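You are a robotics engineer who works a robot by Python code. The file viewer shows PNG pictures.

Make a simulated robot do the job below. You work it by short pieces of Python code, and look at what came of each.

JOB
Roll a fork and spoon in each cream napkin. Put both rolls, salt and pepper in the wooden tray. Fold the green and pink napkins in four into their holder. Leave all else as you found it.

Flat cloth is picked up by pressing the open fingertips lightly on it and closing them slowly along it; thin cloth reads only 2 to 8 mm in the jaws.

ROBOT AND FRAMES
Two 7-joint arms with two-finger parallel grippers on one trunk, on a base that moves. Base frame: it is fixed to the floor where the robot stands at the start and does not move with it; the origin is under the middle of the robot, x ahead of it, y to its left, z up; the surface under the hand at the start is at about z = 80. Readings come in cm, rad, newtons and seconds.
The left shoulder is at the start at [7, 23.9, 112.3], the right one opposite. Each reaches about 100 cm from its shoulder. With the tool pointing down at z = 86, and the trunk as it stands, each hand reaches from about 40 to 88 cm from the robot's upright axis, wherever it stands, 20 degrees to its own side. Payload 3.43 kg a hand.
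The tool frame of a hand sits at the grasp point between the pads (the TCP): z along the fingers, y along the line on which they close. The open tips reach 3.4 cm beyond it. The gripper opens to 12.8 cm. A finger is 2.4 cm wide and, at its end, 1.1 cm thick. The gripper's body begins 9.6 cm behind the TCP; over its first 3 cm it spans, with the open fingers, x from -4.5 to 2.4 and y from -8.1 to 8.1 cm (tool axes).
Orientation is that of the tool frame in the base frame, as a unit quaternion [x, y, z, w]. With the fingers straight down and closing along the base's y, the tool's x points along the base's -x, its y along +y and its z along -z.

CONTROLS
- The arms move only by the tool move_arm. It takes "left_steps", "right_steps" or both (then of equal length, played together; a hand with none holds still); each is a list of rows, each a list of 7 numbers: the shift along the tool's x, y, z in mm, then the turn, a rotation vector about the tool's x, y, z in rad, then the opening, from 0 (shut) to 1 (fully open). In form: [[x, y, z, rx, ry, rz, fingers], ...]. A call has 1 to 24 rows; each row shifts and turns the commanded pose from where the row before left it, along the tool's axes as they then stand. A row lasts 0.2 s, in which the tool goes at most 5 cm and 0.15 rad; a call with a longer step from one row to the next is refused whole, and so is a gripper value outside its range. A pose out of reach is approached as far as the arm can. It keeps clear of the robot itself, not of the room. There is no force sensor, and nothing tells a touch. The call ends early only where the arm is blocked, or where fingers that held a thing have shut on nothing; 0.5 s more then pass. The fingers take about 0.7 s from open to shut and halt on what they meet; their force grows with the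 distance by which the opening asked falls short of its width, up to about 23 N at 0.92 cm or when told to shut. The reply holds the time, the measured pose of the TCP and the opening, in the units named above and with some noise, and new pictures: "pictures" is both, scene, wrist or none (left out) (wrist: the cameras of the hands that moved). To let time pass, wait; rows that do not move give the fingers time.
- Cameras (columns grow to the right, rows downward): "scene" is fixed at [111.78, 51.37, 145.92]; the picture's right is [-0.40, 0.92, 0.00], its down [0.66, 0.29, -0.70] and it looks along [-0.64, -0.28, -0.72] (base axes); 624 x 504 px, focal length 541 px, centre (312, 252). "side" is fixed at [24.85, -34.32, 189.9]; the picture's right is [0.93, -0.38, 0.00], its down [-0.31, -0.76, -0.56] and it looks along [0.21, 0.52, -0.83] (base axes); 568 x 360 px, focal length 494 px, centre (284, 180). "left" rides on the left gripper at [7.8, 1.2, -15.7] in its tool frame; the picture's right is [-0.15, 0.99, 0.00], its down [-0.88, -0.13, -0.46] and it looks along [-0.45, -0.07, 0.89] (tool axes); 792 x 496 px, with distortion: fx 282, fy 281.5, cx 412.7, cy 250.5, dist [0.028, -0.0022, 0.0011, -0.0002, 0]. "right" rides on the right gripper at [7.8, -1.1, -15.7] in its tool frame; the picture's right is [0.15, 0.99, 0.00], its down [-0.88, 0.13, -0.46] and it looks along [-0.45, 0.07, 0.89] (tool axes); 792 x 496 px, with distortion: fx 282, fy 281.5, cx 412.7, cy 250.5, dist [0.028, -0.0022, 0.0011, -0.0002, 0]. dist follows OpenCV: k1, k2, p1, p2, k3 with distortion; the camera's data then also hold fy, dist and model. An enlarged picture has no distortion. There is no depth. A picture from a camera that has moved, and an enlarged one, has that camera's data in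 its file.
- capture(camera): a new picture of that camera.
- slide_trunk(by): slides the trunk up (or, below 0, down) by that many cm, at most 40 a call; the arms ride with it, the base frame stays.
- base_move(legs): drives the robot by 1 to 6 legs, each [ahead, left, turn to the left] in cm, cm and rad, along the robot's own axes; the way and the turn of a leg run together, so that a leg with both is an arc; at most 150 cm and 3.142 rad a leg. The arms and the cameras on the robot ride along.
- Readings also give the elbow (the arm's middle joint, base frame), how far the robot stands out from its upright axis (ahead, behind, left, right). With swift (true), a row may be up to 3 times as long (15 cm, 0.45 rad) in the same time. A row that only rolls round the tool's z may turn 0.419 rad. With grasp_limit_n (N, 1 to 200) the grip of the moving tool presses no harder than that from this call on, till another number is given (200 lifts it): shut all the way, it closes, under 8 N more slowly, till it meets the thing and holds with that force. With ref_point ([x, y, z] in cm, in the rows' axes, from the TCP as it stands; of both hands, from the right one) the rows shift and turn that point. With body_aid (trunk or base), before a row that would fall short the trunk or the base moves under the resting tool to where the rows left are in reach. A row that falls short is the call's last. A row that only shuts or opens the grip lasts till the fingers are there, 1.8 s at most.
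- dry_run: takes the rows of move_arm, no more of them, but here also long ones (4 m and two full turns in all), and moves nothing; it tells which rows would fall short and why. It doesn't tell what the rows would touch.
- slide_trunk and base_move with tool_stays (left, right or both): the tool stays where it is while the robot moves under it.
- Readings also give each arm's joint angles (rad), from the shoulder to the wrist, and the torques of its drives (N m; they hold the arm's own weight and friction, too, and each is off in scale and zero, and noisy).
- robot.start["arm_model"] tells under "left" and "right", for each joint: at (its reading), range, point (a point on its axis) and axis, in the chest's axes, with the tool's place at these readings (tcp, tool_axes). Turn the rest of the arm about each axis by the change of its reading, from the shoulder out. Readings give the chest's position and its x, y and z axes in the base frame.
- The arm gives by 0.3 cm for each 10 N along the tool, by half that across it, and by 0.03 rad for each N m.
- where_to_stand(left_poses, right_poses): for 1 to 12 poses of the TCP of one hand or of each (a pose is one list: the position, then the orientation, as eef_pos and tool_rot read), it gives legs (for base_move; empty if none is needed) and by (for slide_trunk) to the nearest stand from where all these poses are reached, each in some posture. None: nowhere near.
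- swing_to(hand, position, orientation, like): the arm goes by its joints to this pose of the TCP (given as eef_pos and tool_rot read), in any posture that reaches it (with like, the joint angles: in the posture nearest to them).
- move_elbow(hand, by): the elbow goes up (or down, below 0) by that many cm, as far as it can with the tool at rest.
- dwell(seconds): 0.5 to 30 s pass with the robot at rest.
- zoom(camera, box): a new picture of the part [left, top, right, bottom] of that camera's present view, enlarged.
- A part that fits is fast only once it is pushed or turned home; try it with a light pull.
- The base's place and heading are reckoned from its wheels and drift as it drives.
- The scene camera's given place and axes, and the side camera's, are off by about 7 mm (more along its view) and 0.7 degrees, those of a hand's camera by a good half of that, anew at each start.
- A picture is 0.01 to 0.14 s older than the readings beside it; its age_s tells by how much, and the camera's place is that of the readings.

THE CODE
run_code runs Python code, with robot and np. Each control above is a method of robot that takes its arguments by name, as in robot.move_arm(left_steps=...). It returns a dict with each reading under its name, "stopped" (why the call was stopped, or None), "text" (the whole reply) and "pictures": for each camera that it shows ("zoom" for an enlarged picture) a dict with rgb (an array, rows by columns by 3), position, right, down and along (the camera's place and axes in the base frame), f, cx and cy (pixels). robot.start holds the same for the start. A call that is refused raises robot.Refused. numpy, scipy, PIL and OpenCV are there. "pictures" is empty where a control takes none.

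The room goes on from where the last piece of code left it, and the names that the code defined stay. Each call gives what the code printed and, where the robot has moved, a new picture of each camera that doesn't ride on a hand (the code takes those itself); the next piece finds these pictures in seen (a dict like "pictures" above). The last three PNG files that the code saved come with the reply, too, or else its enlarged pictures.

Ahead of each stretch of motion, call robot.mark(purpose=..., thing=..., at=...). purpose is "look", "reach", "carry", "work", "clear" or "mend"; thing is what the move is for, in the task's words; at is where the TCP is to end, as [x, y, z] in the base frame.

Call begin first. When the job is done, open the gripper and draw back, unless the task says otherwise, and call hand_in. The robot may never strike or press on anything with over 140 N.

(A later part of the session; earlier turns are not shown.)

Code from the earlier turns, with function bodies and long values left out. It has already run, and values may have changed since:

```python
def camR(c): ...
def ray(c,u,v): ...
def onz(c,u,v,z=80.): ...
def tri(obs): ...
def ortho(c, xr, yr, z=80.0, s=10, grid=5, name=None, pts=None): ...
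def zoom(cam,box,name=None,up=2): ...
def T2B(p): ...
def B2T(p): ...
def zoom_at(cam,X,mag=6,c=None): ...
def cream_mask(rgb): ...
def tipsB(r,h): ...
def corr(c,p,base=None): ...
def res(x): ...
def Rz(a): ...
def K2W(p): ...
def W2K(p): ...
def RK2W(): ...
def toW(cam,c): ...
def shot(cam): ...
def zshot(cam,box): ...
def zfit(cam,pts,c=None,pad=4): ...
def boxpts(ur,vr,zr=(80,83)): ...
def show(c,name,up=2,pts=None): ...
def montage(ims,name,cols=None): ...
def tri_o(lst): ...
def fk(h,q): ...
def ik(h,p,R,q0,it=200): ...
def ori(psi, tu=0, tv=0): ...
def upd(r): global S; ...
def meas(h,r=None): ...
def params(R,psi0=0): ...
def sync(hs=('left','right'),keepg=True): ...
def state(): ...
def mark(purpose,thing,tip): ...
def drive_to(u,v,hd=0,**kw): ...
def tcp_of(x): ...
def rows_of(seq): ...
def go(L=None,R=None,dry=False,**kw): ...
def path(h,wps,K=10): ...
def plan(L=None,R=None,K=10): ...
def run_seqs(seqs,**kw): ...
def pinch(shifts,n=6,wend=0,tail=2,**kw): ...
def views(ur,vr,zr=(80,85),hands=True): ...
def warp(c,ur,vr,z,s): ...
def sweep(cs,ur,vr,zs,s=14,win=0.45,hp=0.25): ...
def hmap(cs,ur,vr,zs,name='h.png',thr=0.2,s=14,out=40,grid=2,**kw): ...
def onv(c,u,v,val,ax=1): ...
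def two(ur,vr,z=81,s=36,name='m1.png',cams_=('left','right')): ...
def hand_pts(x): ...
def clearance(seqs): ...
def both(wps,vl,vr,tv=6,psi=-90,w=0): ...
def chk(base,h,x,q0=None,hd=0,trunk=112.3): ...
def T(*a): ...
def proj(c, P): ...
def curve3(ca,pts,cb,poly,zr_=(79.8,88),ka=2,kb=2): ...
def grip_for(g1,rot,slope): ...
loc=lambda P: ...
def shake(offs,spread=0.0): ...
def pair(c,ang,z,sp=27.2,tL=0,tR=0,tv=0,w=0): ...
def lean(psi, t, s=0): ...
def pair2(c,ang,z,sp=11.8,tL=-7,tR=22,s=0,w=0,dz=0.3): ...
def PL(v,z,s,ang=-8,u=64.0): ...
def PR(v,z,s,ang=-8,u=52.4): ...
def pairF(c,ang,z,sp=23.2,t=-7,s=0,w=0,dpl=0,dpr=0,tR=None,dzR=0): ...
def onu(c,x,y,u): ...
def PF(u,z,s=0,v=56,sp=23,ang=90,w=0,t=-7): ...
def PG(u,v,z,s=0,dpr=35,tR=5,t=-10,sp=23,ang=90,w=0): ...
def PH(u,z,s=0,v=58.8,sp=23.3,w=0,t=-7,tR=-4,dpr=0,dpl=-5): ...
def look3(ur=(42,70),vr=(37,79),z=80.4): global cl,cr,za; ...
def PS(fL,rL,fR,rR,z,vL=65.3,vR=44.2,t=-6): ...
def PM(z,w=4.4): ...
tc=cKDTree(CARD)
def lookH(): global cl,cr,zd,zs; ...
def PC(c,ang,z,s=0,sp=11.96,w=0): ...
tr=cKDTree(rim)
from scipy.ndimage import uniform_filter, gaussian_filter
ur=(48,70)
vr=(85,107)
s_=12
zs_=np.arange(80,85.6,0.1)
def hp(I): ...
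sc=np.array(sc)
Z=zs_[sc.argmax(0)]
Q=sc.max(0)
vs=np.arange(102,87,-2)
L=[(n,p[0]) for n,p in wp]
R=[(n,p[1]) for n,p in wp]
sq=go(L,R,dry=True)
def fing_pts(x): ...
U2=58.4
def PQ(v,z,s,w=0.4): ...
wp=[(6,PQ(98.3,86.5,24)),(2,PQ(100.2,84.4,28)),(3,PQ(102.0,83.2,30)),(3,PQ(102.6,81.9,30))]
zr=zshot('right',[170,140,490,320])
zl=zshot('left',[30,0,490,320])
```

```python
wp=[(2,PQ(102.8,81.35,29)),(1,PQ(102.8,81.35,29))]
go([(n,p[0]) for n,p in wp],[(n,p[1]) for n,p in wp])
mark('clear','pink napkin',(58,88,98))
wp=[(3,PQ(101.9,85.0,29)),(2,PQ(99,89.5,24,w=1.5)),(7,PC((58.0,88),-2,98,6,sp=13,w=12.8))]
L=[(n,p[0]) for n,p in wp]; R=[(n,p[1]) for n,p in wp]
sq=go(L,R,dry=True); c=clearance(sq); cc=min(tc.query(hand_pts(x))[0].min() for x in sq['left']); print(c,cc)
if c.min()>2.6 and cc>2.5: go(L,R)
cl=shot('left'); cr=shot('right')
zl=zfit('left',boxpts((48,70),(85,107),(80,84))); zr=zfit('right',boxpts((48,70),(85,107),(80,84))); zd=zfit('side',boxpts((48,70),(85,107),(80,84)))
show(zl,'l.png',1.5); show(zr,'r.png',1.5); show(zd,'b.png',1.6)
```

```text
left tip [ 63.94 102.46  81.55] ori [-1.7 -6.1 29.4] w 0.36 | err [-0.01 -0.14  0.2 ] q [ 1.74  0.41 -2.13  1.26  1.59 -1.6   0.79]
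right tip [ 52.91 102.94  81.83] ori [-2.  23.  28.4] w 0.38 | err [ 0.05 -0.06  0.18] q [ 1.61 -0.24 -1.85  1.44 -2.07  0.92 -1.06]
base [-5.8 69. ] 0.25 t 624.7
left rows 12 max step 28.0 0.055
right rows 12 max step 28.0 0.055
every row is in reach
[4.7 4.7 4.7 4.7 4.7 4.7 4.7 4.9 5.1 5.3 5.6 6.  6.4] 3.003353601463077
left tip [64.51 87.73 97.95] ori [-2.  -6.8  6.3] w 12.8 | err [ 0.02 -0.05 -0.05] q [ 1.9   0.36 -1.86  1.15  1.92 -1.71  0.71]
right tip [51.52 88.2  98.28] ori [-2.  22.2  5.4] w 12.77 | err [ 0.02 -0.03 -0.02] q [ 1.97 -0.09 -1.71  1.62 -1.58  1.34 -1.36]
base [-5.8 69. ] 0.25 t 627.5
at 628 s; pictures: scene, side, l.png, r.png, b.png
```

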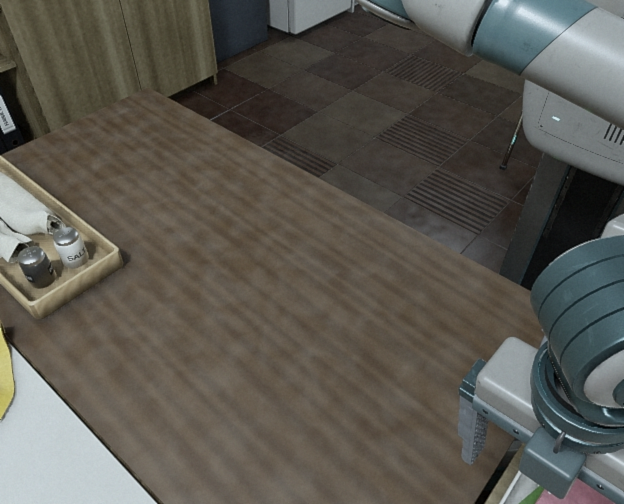

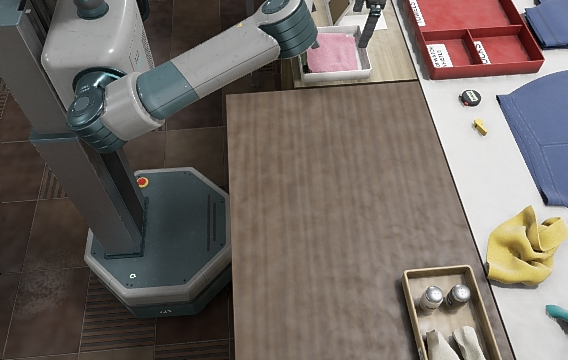

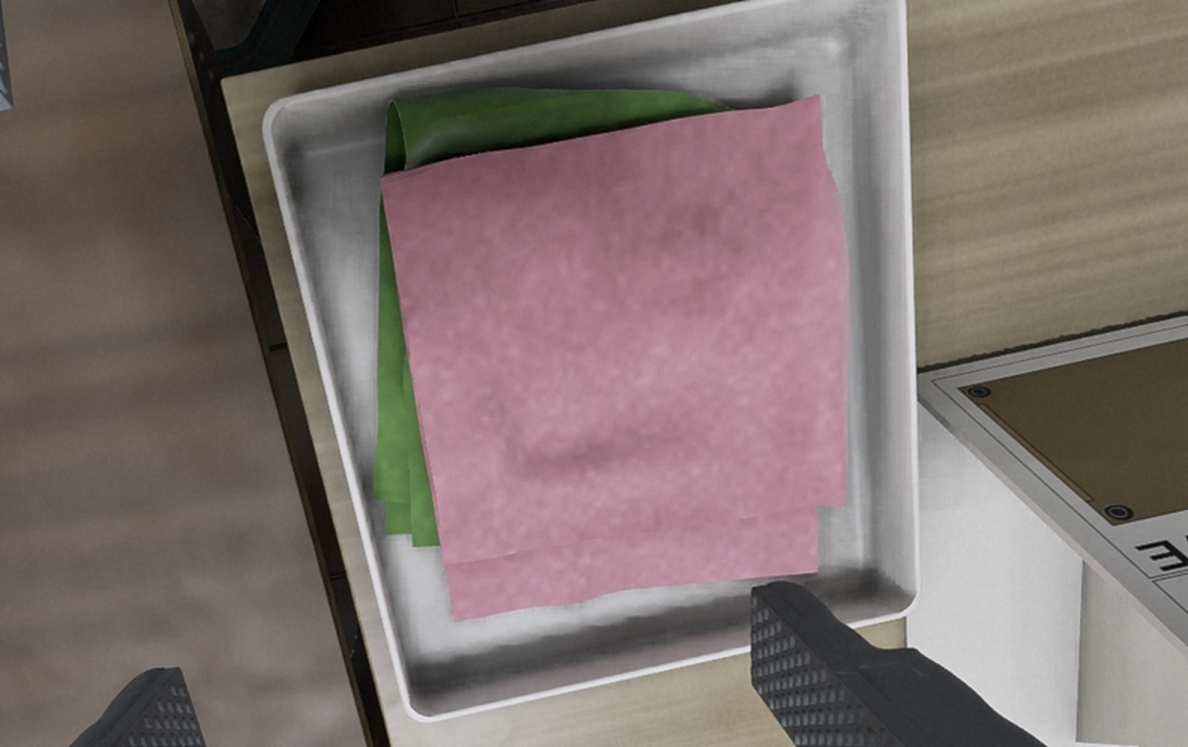

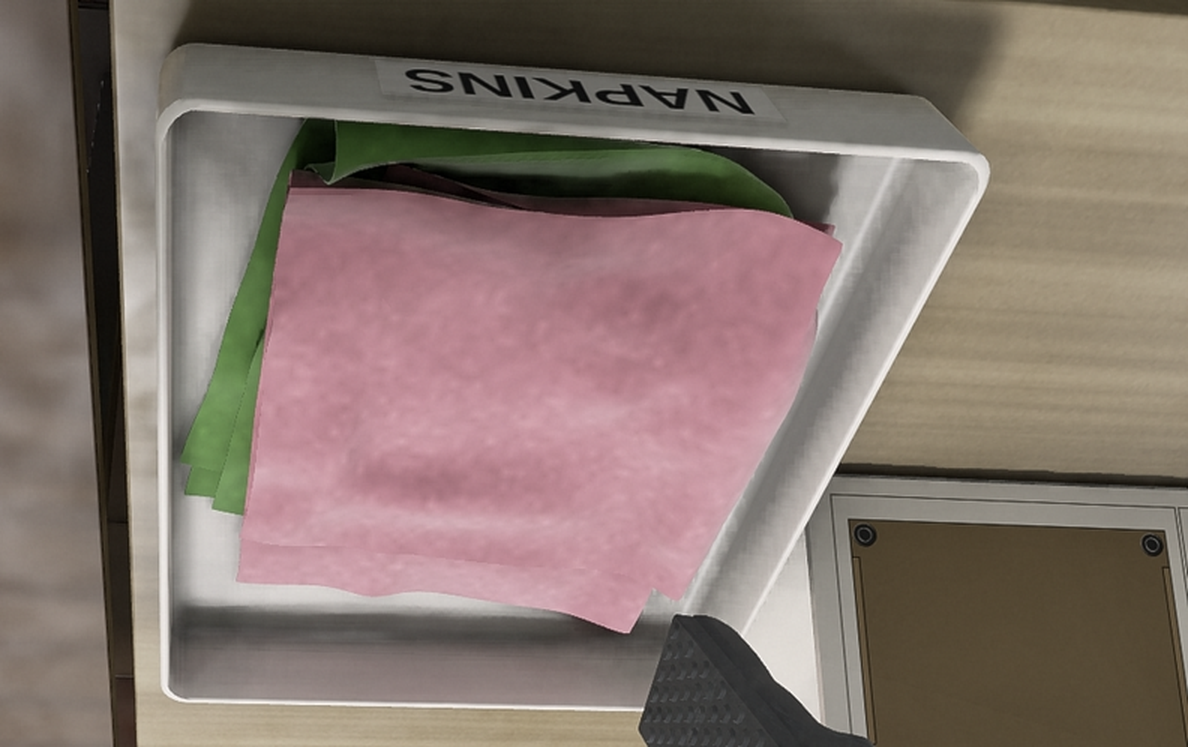

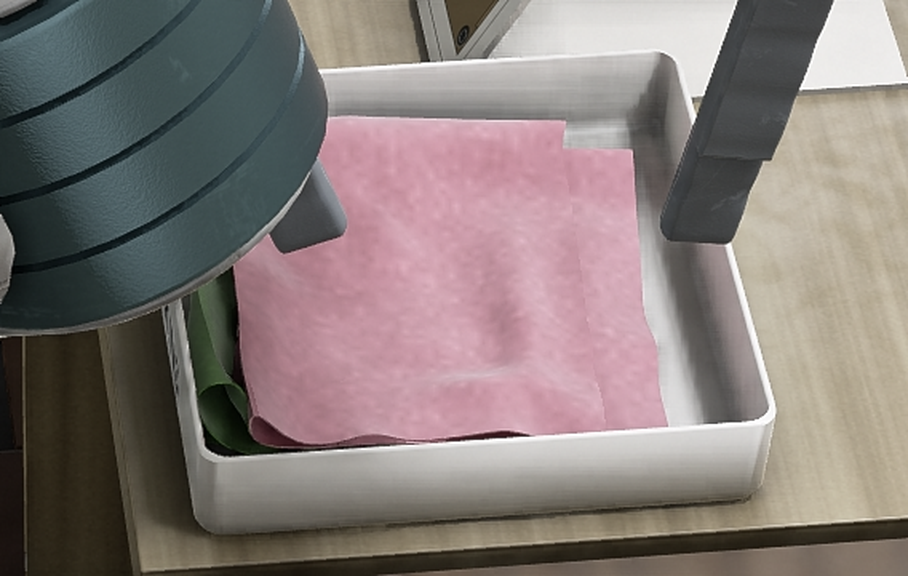

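```python
k=2/1.5
for nm,a,b in [('near -v',(382,178),(288,187)),('near +v',(820,95),(843,243)),('far -v',(455,621),(237,582)),('P2',(443,564),(243,542)),('far +v',(818,573),(627,633)),('outer fold',(847,504),(679,601)),('green corners',(374,501),(180,463)),('green',(386,534),(184,495)),('green',(414,547),(212,510))]:
    print(nm,T((zl,a[0]*k,a[1]*k),(zr,b[0]*k,b[1]*k)))
state()
```

```text
near -v (array([50.79, 88.43, 82.63]), array([0.03, 0.03]))
near +v (array([ 50.9 , 103.7 ,  83.06]), array([0.02, 0.02]))
far -v (array([66.65, 88.04, 80.38]), array([0.04, 0.04]))
P2 (array([64.1 , 88.05, 81.08]), array([0.08, 0.08]))
far +v (array([ 67.52, 103.51,  81.4 ]), array([0.01, 0.01]))
outer fold (array([ 64.74, 104.33,  82.49]), array([0.02, 0.02]))
green corners (array([61.17, 85.77, 80.62]), array([0.03, 0.03]))
green (array([62.53, 85.95, 80.59]), array([0.02, 0.02]))
green (array([63.28, 86.96, 80.39]), array([0.02, 0.02]))
left tip [64.51 87.73 97.95] ori [-2.  -6.8  6.3] w 12.8 | err [ 0.02 -0.05 -0.05] q [ 1.9   0.36 -1.86  1.15  1.92 -1.71  0.71]
right tip [51.52 88.2  98.28] ori [-2.  22.2  5.4] w 12.77 | err [ 0.02 -0.03 -0.02] q [ 1.97 -0.09 -1.71  1.62 -1.58  1.34 -1.36]
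base [-5.8 69. ] 0.25 t 627.5
at 628 s; pictures: none, as the robot has not moved
```

Request:
hand_in()

```text
Handed in.
```

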